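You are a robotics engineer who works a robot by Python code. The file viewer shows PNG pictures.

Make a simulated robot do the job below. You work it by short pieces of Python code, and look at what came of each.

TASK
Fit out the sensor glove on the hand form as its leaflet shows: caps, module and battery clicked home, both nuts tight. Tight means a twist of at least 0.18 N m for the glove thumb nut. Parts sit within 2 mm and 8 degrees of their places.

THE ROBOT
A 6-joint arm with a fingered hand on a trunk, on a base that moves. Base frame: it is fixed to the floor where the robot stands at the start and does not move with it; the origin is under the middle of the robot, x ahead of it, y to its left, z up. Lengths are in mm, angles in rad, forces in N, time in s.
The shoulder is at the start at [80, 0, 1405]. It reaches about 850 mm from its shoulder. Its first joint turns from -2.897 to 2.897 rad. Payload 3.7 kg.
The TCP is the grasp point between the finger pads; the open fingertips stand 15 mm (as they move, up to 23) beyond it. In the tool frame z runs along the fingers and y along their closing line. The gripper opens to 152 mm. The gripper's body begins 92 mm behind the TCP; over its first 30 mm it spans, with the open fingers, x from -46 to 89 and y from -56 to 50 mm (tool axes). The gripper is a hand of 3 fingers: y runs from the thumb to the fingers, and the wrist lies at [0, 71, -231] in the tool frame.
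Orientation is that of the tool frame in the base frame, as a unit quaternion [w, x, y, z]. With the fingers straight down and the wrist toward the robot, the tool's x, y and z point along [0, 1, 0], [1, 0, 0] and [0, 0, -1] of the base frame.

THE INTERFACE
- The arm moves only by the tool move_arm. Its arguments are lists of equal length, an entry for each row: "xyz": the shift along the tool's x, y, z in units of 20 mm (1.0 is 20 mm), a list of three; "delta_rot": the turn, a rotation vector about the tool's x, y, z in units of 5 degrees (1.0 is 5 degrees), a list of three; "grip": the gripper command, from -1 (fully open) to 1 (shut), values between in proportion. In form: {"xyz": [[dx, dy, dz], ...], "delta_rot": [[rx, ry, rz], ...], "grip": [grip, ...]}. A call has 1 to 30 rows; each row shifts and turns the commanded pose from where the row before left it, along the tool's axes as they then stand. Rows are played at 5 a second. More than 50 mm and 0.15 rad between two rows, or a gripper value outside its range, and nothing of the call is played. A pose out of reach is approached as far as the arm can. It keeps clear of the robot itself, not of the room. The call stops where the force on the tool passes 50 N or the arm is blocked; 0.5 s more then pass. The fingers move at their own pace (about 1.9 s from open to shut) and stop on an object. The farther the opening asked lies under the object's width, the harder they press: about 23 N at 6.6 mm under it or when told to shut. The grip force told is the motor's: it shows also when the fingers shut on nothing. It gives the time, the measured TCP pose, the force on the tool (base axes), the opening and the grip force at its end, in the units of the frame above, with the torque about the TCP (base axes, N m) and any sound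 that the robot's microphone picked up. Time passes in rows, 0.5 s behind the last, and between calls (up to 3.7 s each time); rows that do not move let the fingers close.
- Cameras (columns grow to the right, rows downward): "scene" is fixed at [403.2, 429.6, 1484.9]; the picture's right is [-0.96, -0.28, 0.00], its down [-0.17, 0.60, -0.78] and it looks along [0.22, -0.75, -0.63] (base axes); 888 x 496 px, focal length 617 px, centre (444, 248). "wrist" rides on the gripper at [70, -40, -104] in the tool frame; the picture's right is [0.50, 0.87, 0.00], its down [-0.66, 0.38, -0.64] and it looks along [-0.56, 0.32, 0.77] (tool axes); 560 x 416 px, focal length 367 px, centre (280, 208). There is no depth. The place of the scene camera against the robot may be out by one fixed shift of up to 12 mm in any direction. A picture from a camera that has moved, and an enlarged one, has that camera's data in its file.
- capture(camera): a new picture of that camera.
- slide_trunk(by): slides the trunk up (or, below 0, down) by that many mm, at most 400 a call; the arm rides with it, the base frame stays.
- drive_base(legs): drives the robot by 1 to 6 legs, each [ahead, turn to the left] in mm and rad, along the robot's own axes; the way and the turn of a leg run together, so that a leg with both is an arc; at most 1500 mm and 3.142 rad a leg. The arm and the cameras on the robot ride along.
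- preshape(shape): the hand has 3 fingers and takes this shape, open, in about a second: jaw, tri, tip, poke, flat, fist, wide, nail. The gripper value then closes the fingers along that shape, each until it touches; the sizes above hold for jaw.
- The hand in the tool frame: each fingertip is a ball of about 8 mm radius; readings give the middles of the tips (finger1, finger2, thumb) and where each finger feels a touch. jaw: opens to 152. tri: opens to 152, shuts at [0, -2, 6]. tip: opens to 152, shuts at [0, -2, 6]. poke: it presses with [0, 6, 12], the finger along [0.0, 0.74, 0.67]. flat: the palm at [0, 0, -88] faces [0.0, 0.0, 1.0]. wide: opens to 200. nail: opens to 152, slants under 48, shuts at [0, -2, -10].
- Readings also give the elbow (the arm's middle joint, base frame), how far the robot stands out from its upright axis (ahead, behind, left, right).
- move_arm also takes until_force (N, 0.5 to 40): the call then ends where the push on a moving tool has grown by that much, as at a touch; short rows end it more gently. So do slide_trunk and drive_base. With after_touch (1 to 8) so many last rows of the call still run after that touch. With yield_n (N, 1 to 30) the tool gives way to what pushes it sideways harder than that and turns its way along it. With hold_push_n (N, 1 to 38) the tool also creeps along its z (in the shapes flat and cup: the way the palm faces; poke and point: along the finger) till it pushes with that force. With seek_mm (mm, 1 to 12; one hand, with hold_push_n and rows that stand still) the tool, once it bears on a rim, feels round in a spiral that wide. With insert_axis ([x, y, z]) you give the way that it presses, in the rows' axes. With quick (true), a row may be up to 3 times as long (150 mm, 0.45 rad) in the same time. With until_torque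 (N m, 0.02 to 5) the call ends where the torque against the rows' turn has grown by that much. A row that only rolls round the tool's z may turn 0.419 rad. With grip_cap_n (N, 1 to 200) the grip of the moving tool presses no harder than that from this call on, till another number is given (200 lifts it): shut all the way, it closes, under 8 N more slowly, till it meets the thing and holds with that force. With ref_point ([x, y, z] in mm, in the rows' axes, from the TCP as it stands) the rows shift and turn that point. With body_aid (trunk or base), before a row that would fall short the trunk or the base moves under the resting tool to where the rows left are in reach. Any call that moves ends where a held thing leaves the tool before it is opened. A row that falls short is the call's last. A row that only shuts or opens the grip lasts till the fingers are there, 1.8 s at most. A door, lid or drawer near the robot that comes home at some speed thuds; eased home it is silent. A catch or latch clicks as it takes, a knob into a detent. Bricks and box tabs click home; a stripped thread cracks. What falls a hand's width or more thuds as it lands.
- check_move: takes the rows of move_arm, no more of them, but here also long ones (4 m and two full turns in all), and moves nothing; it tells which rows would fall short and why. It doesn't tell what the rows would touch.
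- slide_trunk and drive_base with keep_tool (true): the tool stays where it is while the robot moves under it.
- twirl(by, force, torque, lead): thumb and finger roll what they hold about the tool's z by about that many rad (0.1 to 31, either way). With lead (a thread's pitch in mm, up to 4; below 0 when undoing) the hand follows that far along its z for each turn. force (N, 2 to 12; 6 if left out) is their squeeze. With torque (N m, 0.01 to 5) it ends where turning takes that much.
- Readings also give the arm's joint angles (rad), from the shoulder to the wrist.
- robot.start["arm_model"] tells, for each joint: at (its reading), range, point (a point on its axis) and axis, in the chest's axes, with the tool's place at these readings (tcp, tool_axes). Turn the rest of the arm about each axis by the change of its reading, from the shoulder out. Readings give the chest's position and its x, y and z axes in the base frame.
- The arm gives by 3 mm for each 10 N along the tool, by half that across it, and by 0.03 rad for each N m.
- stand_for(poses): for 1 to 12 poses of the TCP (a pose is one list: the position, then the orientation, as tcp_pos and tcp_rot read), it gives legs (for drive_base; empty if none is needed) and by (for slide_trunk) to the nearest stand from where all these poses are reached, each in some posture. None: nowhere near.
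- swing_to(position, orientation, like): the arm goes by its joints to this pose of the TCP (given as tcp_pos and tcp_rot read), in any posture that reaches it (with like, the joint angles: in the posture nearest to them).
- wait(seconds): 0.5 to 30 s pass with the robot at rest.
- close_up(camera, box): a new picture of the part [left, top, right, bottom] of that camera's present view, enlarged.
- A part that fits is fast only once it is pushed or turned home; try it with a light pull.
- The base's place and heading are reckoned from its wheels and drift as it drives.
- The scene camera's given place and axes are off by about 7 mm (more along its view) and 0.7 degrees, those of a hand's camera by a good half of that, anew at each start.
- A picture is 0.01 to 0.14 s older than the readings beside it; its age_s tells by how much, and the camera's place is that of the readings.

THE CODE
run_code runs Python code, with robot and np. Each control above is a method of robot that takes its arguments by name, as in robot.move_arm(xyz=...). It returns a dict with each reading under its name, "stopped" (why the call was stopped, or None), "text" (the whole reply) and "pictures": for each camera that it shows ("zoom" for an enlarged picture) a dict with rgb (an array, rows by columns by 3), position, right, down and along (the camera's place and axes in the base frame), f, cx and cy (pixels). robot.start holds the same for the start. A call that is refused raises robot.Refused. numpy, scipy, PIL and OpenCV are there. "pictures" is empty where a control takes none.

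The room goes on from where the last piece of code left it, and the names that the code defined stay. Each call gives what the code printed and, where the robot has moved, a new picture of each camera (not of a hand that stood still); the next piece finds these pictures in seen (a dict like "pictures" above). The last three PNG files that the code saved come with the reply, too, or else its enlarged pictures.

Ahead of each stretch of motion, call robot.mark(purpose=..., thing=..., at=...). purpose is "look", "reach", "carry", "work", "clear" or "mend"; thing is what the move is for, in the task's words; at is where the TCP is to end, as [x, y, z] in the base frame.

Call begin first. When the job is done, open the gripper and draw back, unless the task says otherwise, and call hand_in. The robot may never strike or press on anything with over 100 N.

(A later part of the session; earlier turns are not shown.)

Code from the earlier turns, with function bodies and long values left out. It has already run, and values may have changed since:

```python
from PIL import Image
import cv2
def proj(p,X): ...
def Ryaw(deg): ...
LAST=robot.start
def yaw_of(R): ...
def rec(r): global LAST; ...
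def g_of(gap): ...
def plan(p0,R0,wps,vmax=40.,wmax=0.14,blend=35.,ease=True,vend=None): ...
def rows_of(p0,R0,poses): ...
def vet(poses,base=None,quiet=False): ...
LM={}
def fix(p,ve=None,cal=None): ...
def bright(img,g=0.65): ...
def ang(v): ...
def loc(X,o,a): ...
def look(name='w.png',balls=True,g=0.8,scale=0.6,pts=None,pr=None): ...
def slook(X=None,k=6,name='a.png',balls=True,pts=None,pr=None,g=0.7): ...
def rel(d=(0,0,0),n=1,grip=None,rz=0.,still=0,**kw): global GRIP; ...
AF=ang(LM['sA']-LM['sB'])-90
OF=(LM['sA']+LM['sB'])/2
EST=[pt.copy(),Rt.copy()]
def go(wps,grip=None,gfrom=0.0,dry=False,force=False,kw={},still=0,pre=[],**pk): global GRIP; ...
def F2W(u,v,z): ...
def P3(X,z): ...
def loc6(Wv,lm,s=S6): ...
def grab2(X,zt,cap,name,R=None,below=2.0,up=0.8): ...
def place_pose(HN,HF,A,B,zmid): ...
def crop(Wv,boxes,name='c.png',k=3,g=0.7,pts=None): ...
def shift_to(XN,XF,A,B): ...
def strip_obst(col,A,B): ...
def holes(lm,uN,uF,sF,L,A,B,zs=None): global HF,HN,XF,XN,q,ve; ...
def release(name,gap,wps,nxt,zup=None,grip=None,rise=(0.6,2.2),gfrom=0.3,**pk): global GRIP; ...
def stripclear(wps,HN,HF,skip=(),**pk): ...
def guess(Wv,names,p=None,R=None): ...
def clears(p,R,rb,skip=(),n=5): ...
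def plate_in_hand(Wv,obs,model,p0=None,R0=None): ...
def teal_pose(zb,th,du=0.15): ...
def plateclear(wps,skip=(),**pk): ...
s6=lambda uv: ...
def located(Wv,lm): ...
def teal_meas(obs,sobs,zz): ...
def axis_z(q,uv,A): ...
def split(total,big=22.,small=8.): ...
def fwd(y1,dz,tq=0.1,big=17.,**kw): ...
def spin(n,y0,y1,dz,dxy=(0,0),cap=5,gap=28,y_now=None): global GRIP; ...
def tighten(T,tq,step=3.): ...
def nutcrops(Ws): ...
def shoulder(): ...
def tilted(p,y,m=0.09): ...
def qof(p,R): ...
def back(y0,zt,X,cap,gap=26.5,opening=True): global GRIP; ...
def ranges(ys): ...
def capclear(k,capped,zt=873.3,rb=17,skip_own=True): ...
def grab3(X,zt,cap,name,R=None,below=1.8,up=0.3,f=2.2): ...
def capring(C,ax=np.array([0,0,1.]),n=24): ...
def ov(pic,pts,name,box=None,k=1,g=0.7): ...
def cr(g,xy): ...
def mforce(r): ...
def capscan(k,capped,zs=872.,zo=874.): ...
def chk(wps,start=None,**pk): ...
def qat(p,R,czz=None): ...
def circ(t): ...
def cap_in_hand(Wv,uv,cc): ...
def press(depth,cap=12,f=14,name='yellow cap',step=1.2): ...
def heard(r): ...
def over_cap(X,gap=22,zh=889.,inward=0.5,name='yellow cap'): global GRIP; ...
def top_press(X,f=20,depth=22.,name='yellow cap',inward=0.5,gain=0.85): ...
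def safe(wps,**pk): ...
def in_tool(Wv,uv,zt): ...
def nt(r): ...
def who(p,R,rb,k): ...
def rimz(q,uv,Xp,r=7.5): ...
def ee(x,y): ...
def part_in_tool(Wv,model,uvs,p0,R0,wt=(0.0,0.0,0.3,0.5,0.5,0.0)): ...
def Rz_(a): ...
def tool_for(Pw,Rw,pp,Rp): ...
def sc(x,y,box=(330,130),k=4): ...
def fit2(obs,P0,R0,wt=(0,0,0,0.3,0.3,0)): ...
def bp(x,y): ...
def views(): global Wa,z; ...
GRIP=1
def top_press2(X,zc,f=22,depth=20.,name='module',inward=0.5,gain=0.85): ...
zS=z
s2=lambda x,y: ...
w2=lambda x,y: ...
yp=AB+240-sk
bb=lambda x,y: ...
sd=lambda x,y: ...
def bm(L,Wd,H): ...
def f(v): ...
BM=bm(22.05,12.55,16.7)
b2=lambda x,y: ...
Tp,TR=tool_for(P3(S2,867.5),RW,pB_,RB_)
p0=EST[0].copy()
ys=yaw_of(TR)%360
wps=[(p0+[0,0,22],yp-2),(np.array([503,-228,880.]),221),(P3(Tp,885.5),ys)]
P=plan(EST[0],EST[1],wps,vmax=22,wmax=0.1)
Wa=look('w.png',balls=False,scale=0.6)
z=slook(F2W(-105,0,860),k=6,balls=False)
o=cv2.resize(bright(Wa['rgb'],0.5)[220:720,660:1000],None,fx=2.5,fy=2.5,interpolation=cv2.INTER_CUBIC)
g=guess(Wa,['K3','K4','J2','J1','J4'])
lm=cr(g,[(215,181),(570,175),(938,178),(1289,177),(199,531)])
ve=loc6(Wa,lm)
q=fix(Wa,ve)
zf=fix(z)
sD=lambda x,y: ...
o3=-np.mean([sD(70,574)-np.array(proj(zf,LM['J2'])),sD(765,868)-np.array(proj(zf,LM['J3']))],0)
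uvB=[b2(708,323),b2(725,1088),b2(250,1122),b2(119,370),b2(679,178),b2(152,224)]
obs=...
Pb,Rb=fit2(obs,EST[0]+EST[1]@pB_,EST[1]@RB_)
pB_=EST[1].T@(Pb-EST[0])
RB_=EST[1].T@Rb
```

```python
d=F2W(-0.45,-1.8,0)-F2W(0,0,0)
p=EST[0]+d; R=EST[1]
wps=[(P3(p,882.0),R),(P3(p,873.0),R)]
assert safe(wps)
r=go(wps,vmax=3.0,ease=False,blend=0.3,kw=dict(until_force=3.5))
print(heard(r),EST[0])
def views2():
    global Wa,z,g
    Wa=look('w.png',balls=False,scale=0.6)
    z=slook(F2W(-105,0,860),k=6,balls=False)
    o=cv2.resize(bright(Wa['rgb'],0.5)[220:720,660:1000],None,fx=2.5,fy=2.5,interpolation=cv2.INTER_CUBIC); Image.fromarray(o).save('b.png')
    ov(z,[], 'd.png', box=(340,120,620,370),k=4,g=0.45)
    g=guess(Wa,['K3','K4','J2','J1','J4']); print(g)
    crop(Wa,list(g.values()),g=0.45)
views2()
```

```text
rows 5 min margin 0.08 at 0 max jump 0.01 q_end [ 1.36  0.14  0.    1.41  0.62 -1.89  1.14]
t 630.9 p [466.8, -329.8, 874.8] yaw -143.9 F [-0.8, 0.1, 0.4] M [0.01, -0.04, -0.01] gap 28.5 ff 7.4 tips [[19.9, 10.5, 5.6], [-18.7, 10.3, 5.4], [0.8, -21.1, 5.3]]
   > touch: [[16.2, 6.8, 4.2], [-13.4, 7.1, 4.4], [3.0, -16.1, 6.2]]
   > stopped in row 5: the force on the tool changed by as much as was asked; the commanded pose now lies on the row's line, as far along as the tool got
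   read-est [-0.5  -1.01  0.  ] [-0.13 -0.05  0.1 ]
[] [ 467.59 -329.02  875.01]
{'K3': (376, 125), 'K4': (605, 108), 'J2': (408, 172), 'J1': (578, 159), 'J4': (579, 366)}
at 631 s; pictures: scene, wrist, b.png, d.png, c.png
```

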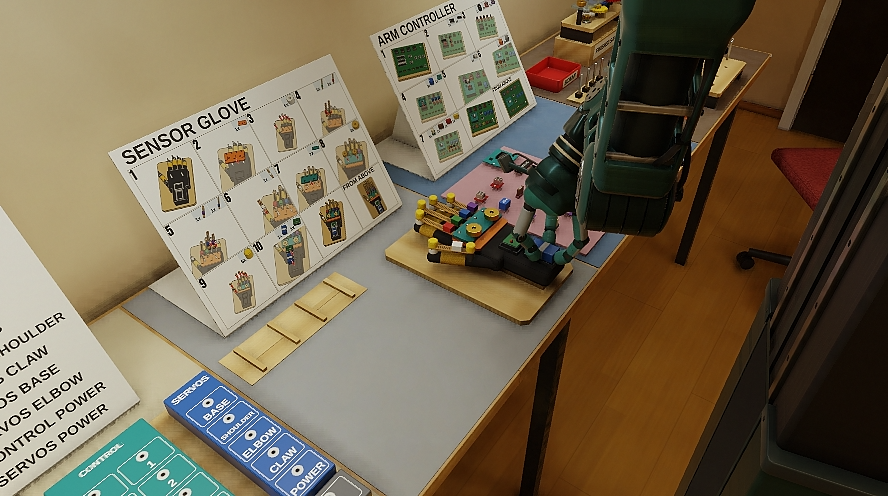

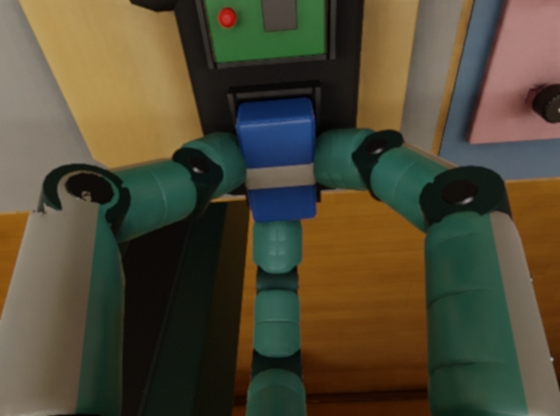

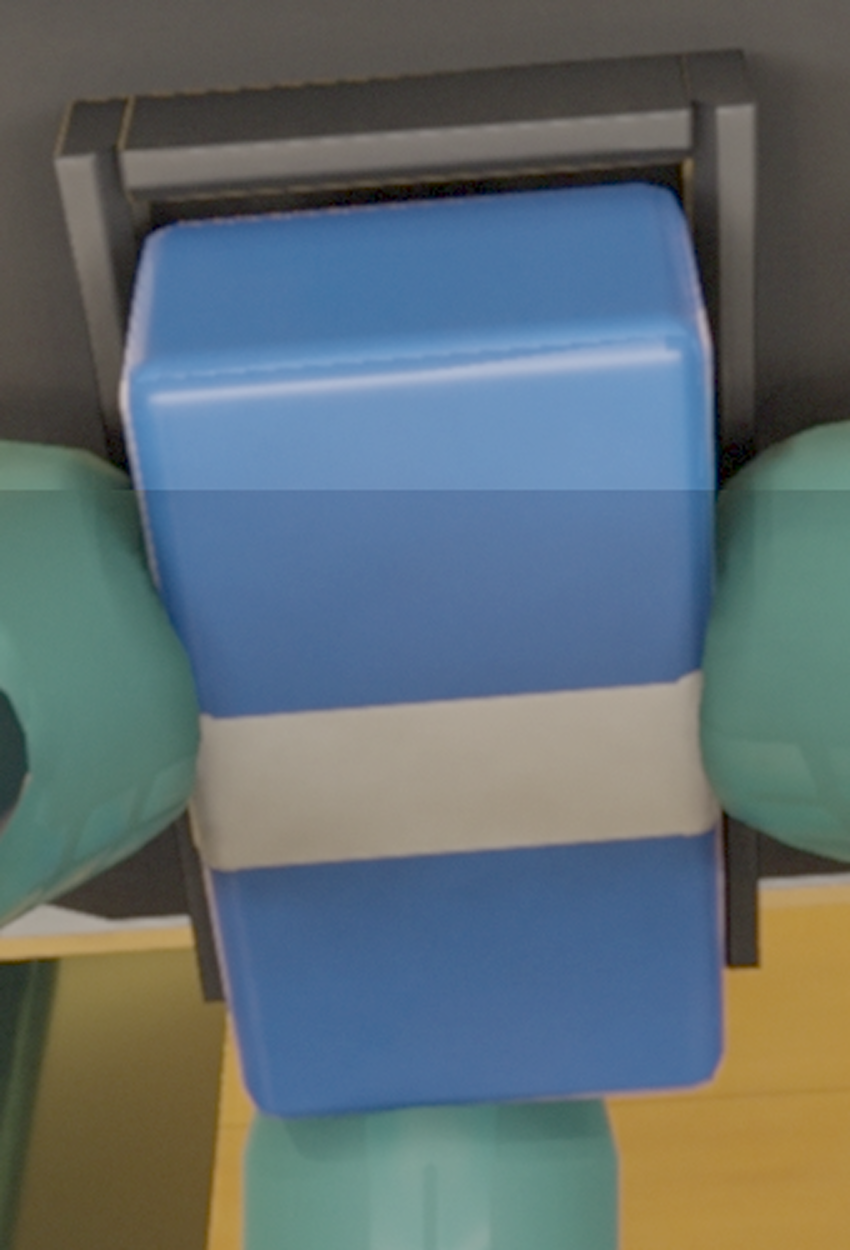

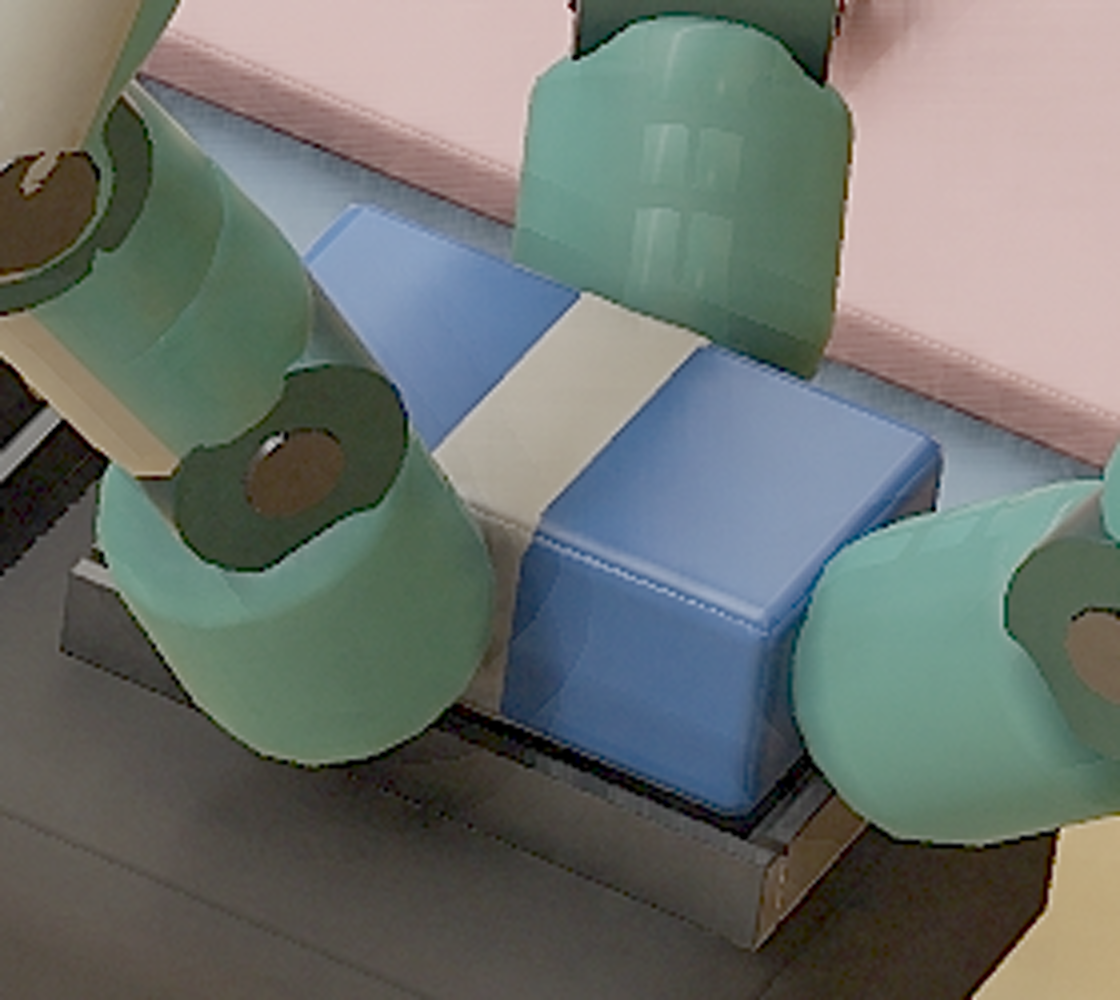

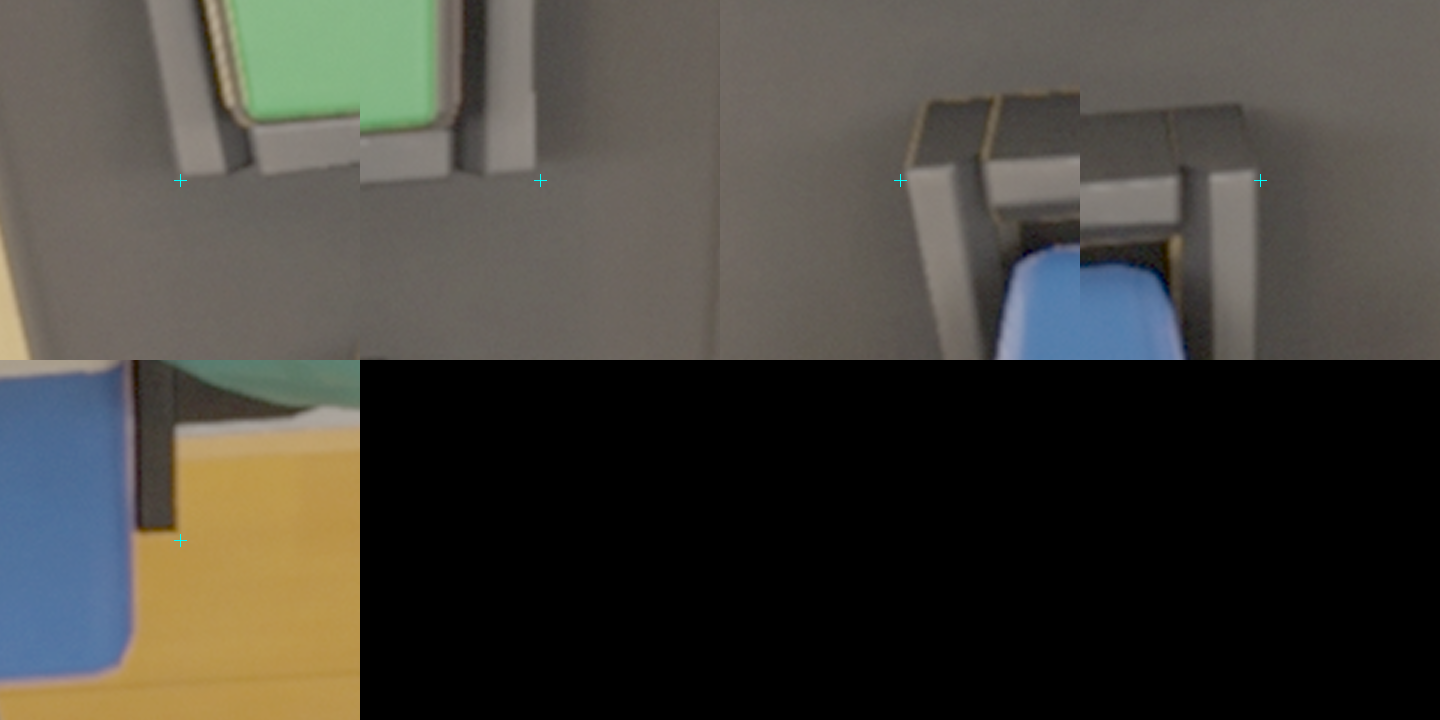

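```python
lm=cr(g,[(178,175),(537,168),(907,169),(1256,170),(177,531)])
ve=loc6(Wa,lm); q=fix(Wa,ve); zf=fix(z)
uvB=[b2(712,333),b2(725,1088),b2(250,1122),b2(119,381),b2(680,180),b2(150,227)]
obs=[(q,m,u,0.6) for m,u in zip(BM,uvB)]+[(zf,BM[0],sD(357,200)+o3,0.8),(zf,BM[1],sD(946,446)+o3,0.8),(zf,BM[2],sD(763,622)+o3,0.8),(zf,(22.05,-12.55,0.6),sD(744,824)+o3,0.8)]
Pb,Rb=fit2(obs,EST[0]+EST[1]@pB_,EST[1]@RB_)
print(loc(Pb,OF,AF),(ang(Rb[:,0])-AF)%360,np.degrees(Rb[:2,2]))
for sx in(-1,1):
    for sy in (-1,1): print(loc(Pb+Rb@[22.05*sx,12.55*sy,0],OF,AF))
print([loc(EST[0]+EST[1]@np.array(t),OF,AF) for t in LAST['fingertips']])
```

```text
locate worst px 1.7
tool [ 467.43 -328.95  875.53] yaw -143.95 [-0.18 -0.3 ] | est was [ 0.16 -0.07 -0.53] -143.98 [-0.15 -0.12]
res [-1.3 -0.6 -1.4  0.1  0.6  0.2  2.3 -0.7 -1.3  0.3 -0.3 -0.5  0.4 -1.6  1.1 -1.2  1.7  2.1 -0.8 -1.2] dv [ 0.29 -0.07  0.46 -0.07 -1.3  -0.11]
[-114.27    0.24  857.59] 179.8667738687153 [-0.81 -0.96]
[-92.2   12.73 858.02]
[-92.25 -12.36 857.51]
[-136.3    12.84  857.68]
[-136.35  -12.26  857.17]
[array([-112.03,  -17.62,  870.01]), array([-143.62,    4.57,  870.16]), array([-109.68,   19.23,  870.14])]
at 631 s; pictures: none, as the robot has not moved
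```

```python
robot.mark(purpose='clear',thing='battery',at=[float(x) for x in EST[0]])
r=rel(grip=g_of(37),still=1)
print(heard(r))
views2()
```

```text
t 632.3 p [466.9, -330.0, 874.7] yaw -143.9 F [-0.6, -0.1, 0.0] M [-0.03, 0.01, 0.03] gap 37.0 ff 0.1 tips [[23.3, 12.7, 5.8], [-22.5, 12.7, 5.7], [0.6, -27.2, 5.5]]
   > mean force: [-0.31, 0.44, 0.28]
[]
{'K3': (376, 123), 'K4': (605, 106), 'J2': (408, 170), 'J1': (577, 157), 'J4': (579, 364)}
at 632 s; pictures: scene, wrist, b.png, d.png, c.png
```

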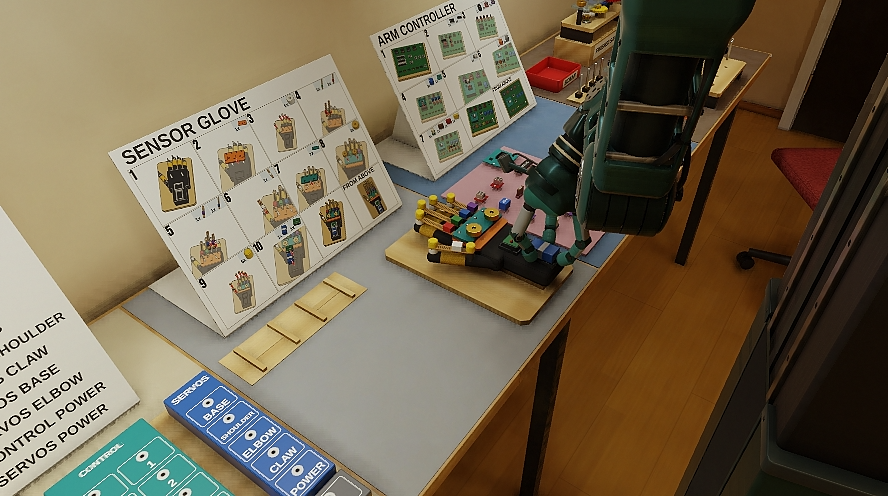

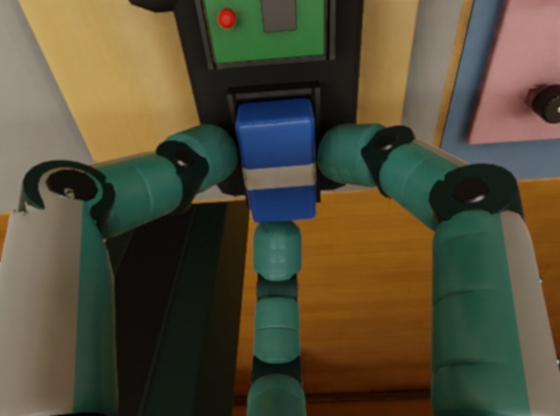

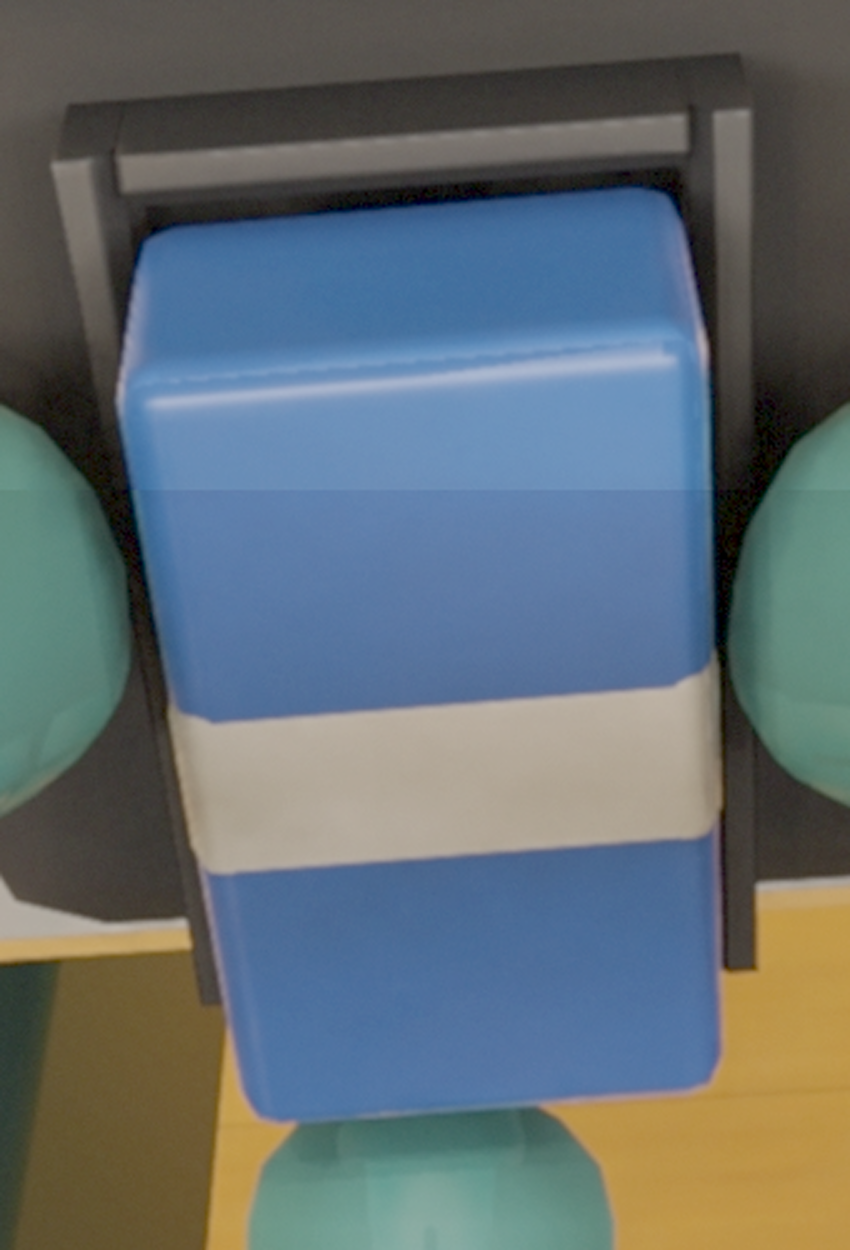

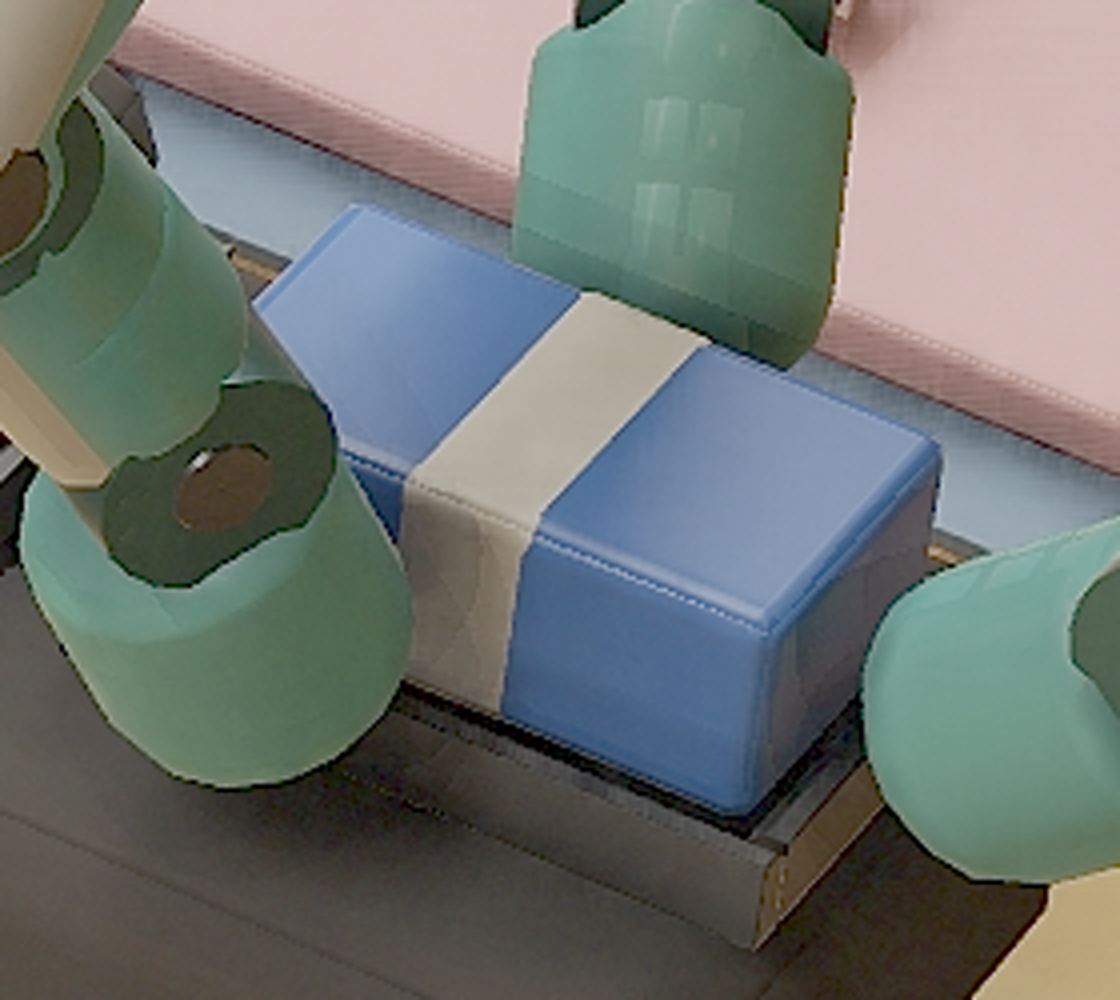

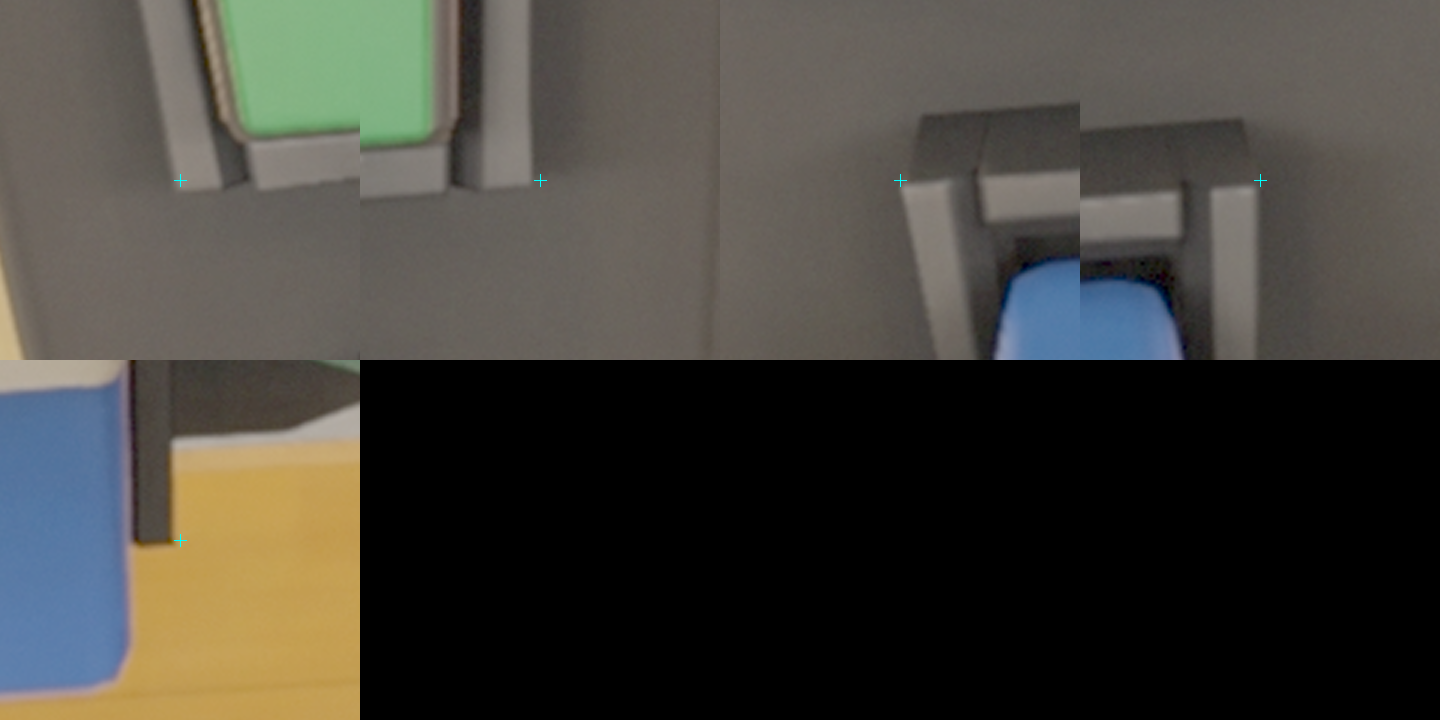

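```python
zw=robot.close_up(camera='wrist',box=[225,75,331,154])['pictures']['zoom']
Image.fromarray(cv2.resize(bright(np.asarray(zw['rgb']),0.45),None,fx=2.4,fy=2.4,interpolation=cv2.INTER_CUBIC)).save('b.png')
ov(z,[], 'd.png', box=(430,260,590,370),k=8,g=0.4)
ov(zS,[], 'e.png', box=(570,260,730,420),k=6,g=0.4);
```

```text
at 632 s; pictures: b.png, d.png, e.png
```

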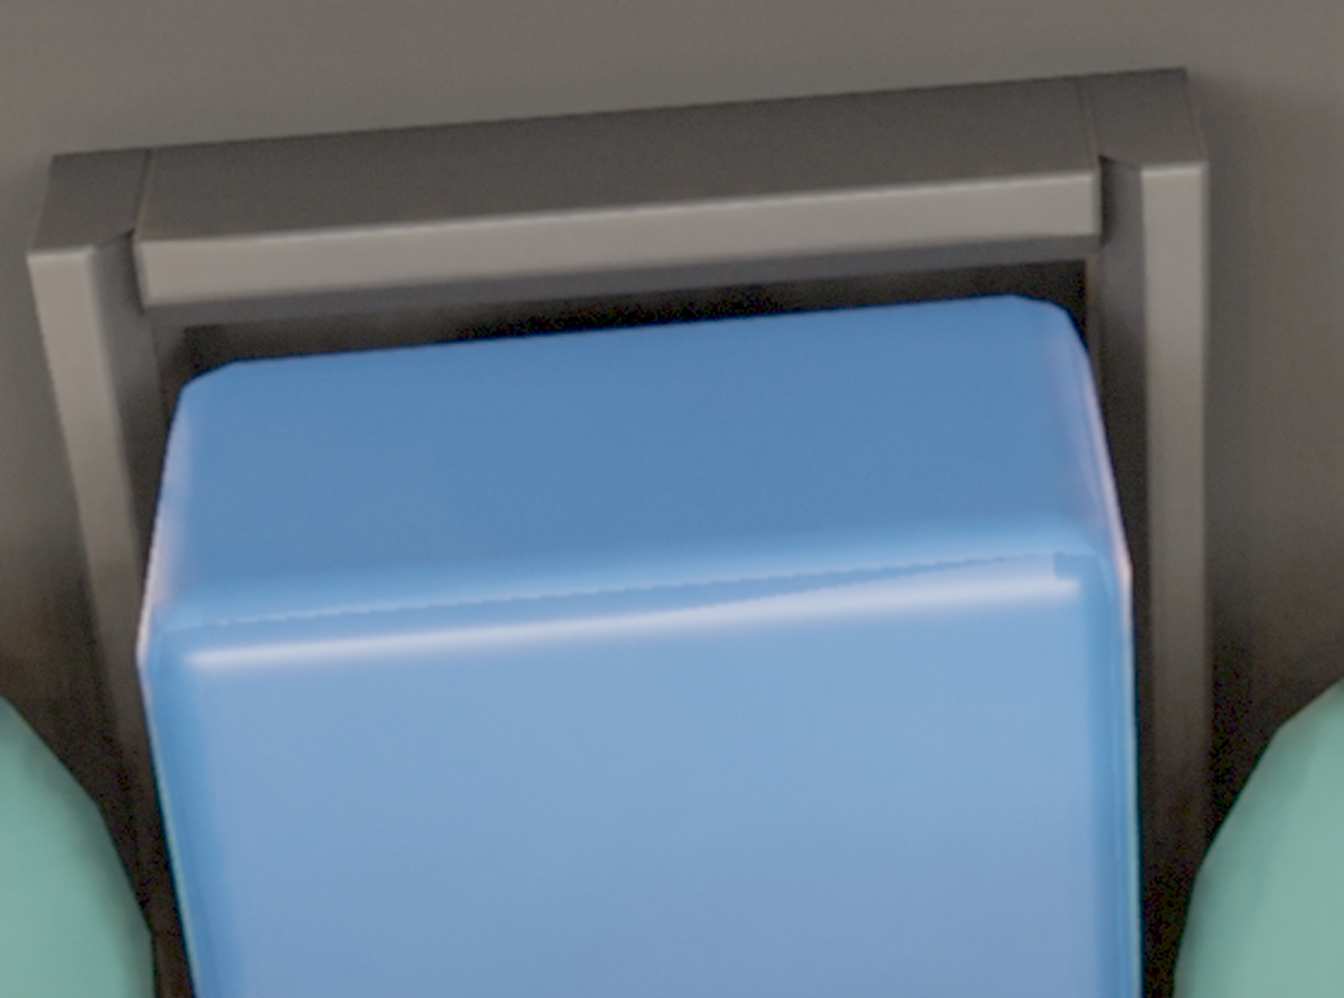

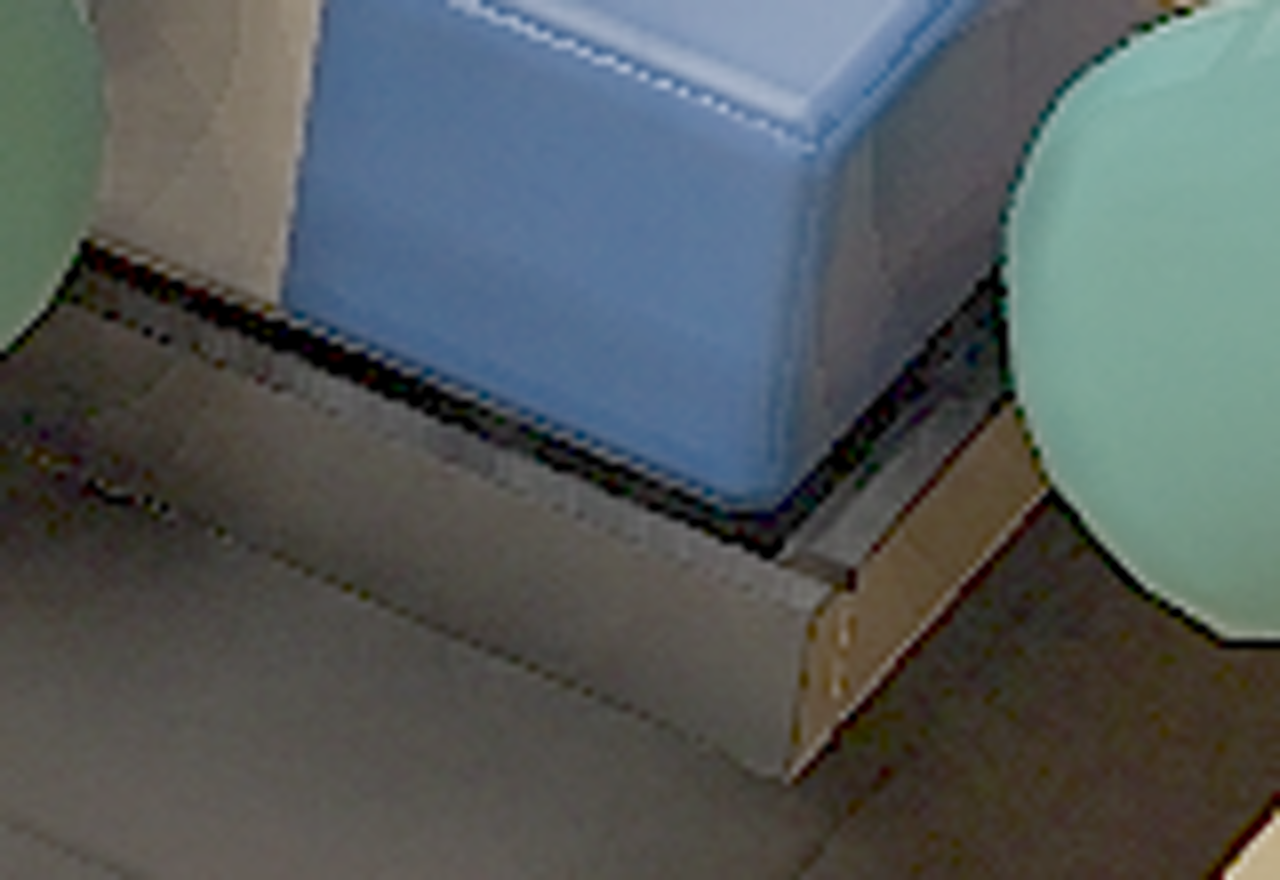

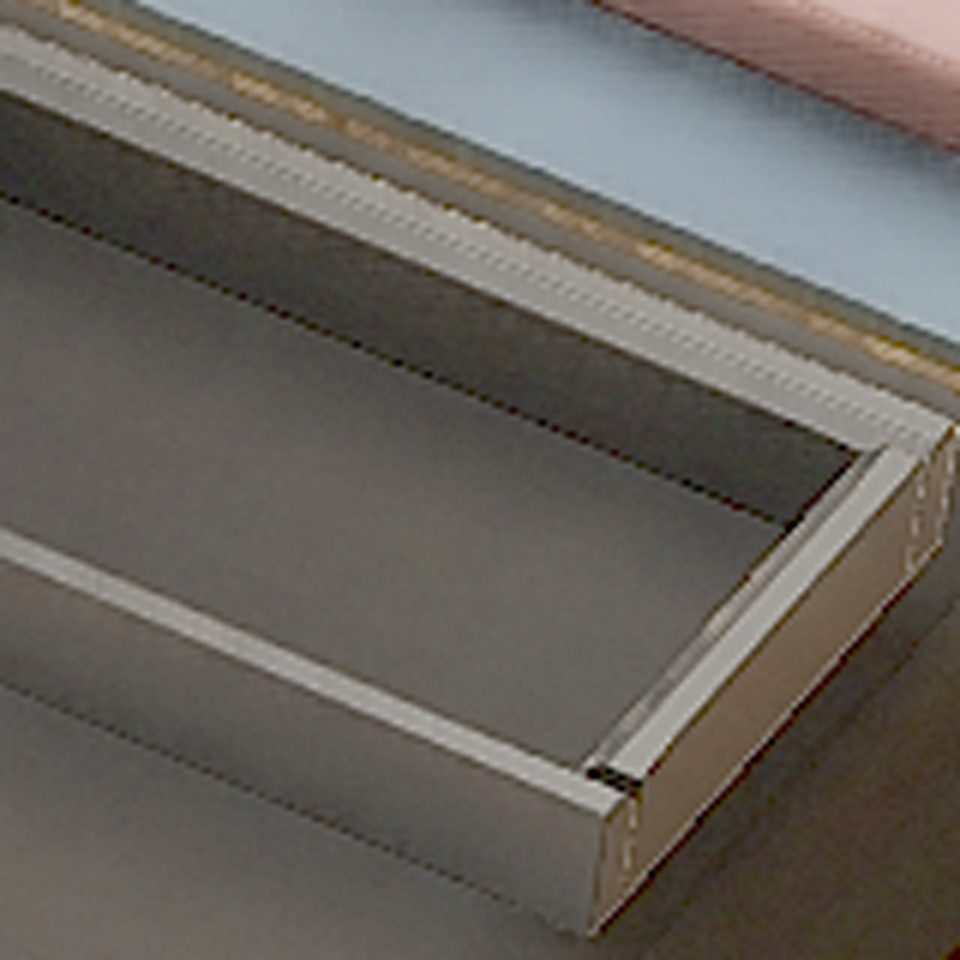

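```python
XP=F2W(-114.3,0.3,0)
T=P3(XP,893.0); p0=EST[0].copy(); y0=yaw_of(EST[1])%360
poses=[(p0+(T-p0)*[s,s,t],Ryaw(y0-dy)) for s,t,dy in ((0.0,0.3,0.5),(0.08,0.7,2.5),(0.5,0.98,6),(1,1,8))]; poses.append(poses[-1])
vet(poses)
xyz,rot=rows_of(EST[0],EST[1],poses)
t=robot.check_move(xyz=xyz,delta_rot=rot,grip=[GRIP]*4+[1])['text']; print(t[:200]); assert t.startswith('every row')
robot.mark(purpose='reach',thing='battery',at=[float(XP[0]),float(XP[1]),893.0])
r=rec(robot.move_arm(xyz=xyz,delta_rot=rot,grip=[GRIP]*4+[1],grip_cap_n=20)); GRIP=1; EST[0],EST[1]=T,poses[-1][1]
views2()
```

```text
rows 5 min margin 0.09 at 1 max jump 0.07 q_end [ 1.36  0.13  0.    1.51  0.67 -1.87  1.31]
every row is in reach
fingertips at the last pose, as now bent (base frame): [[472.0, -361.0, 888.0], [450.0, -321.0, 888.0], [497.0, -322.0, 888.0]]
t 635.3 p [473.4, -335.0, 893.4] yaw -152.0 F [-0.1, -0.3, 0.1] M [-0.01, -0.02, 0.03] gap 0.0 ff 12.3 tips [[6.8, 4.7, 7.7], [-7.8, 5.1, 6.4], [-0.1, -7.8, 6.8]]
{'K3': (369, 150), 'K4': (561, 108), 'J2': (401, 186), 'J1': (545, 155), 'J4': (579, 339)}
at 635 s; pictures: scene, wrist, b.png, d.png, c.png
```

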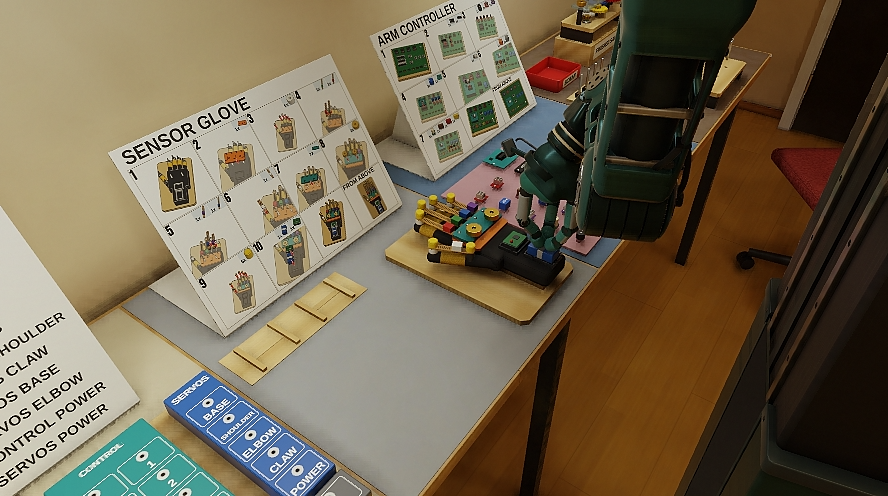

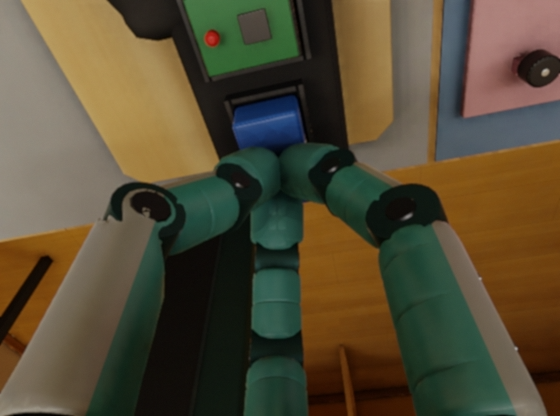

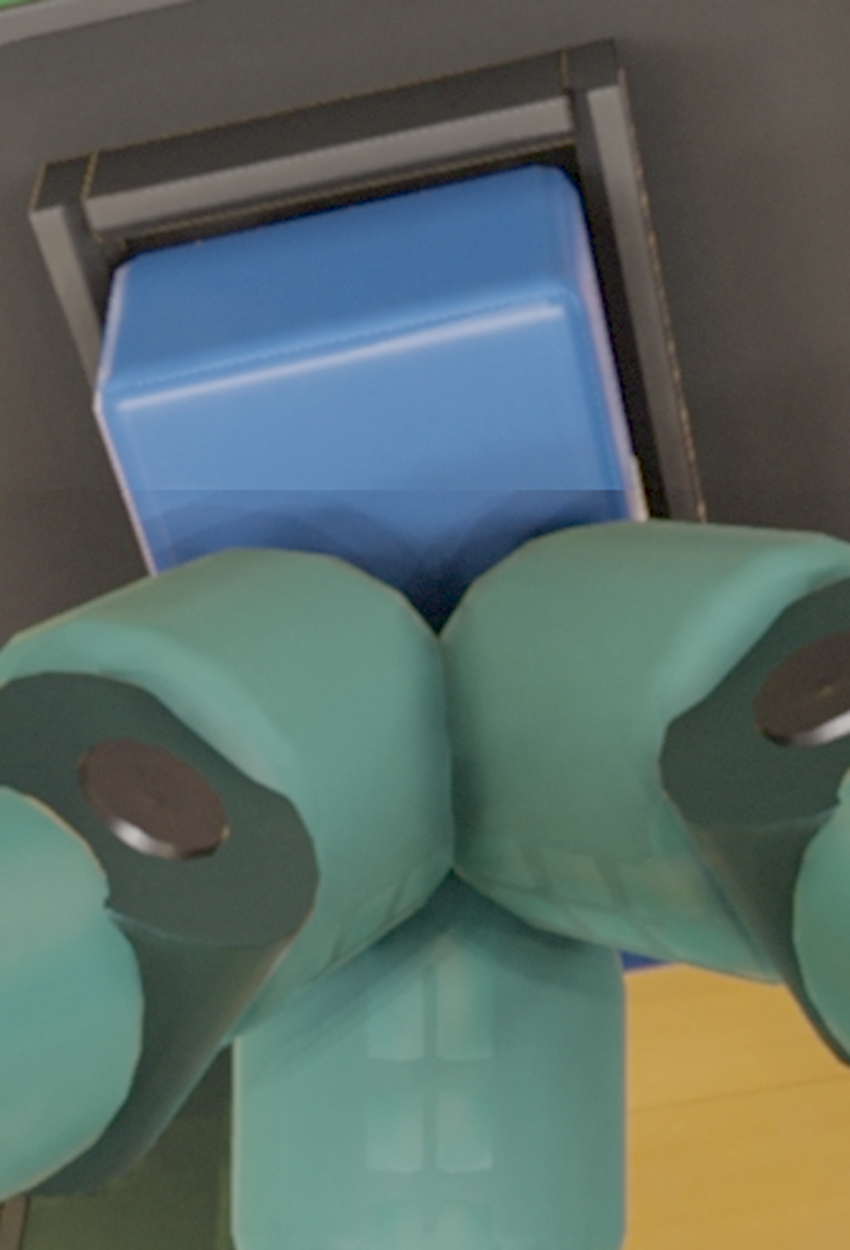

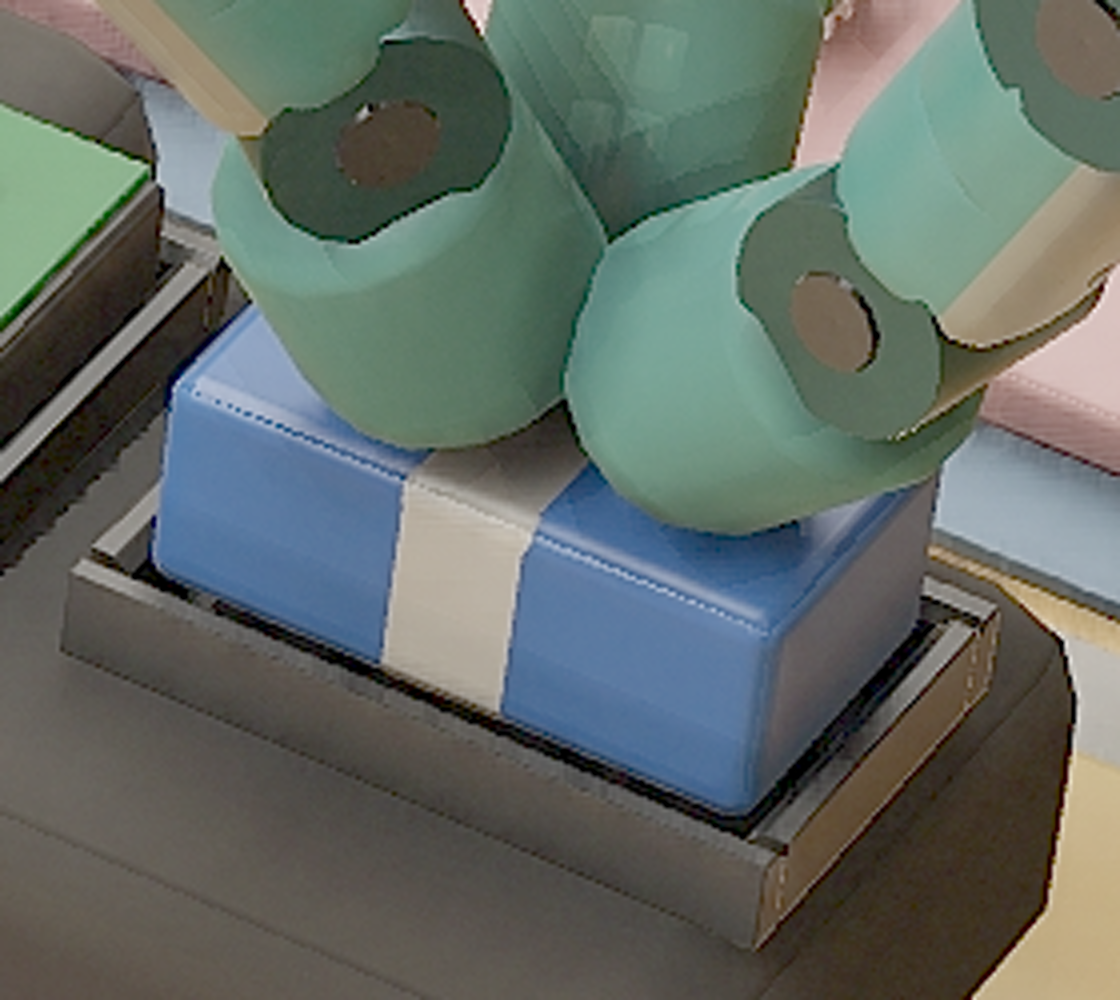

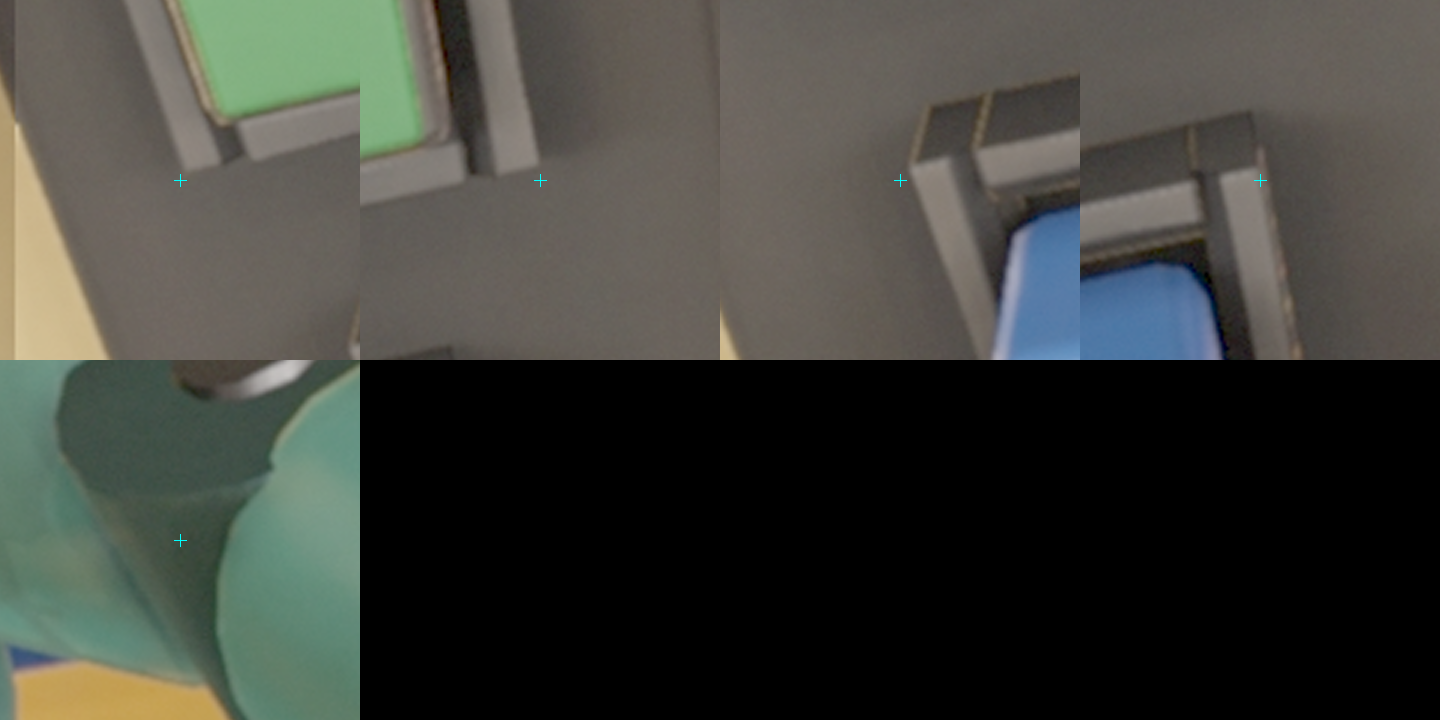

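```python
lm=cr(g,[(187,171),(540,165),(911,166),(1258,169),(None,None)])
ve=loc6(Wa,lm); print(loc(EST[0],OF,AF))
r=top_press2(XP,890.6,f=22,depth=24,name='battery',inward=0.0)
views2()
```

```text
locate worst px 1.0
tool [ 474.33 -333.26  894.32] yaw -152.14 [ 0.25 -0.22] | est was [ 0.04 -0.3  -1.32] -151.97 [0. 0.]
[-114.44    0.57  894.32]
shift [ 0.04 -0.26  0.  ]
t 638.0 p [473.2, -336.1, 885.1] yaw -152.0 F [0.6, -0.4, 1.9] M [-0.01, -0.02, 0.02] gap 0.0 ff 20.2 tips [[6.2, 3.1, 6.0], [-6.4, 4.1, 5.8], [-0.8, -5.2, 5.7]]
   > heard: snap
   > stopped in row 11: the force on the tool changed by as much as was asked; the commanded pose now lies on the row's line, as far along as the tool got
['heard: snap']
{'K3': (363, 165), 'K4': (564, 121), 'J2': (397, 202), 'J1': (546, 170), 'J4': (582, 358)}
at 638 s; pictures: scene, wrist, b.png, d.png, c.png
```

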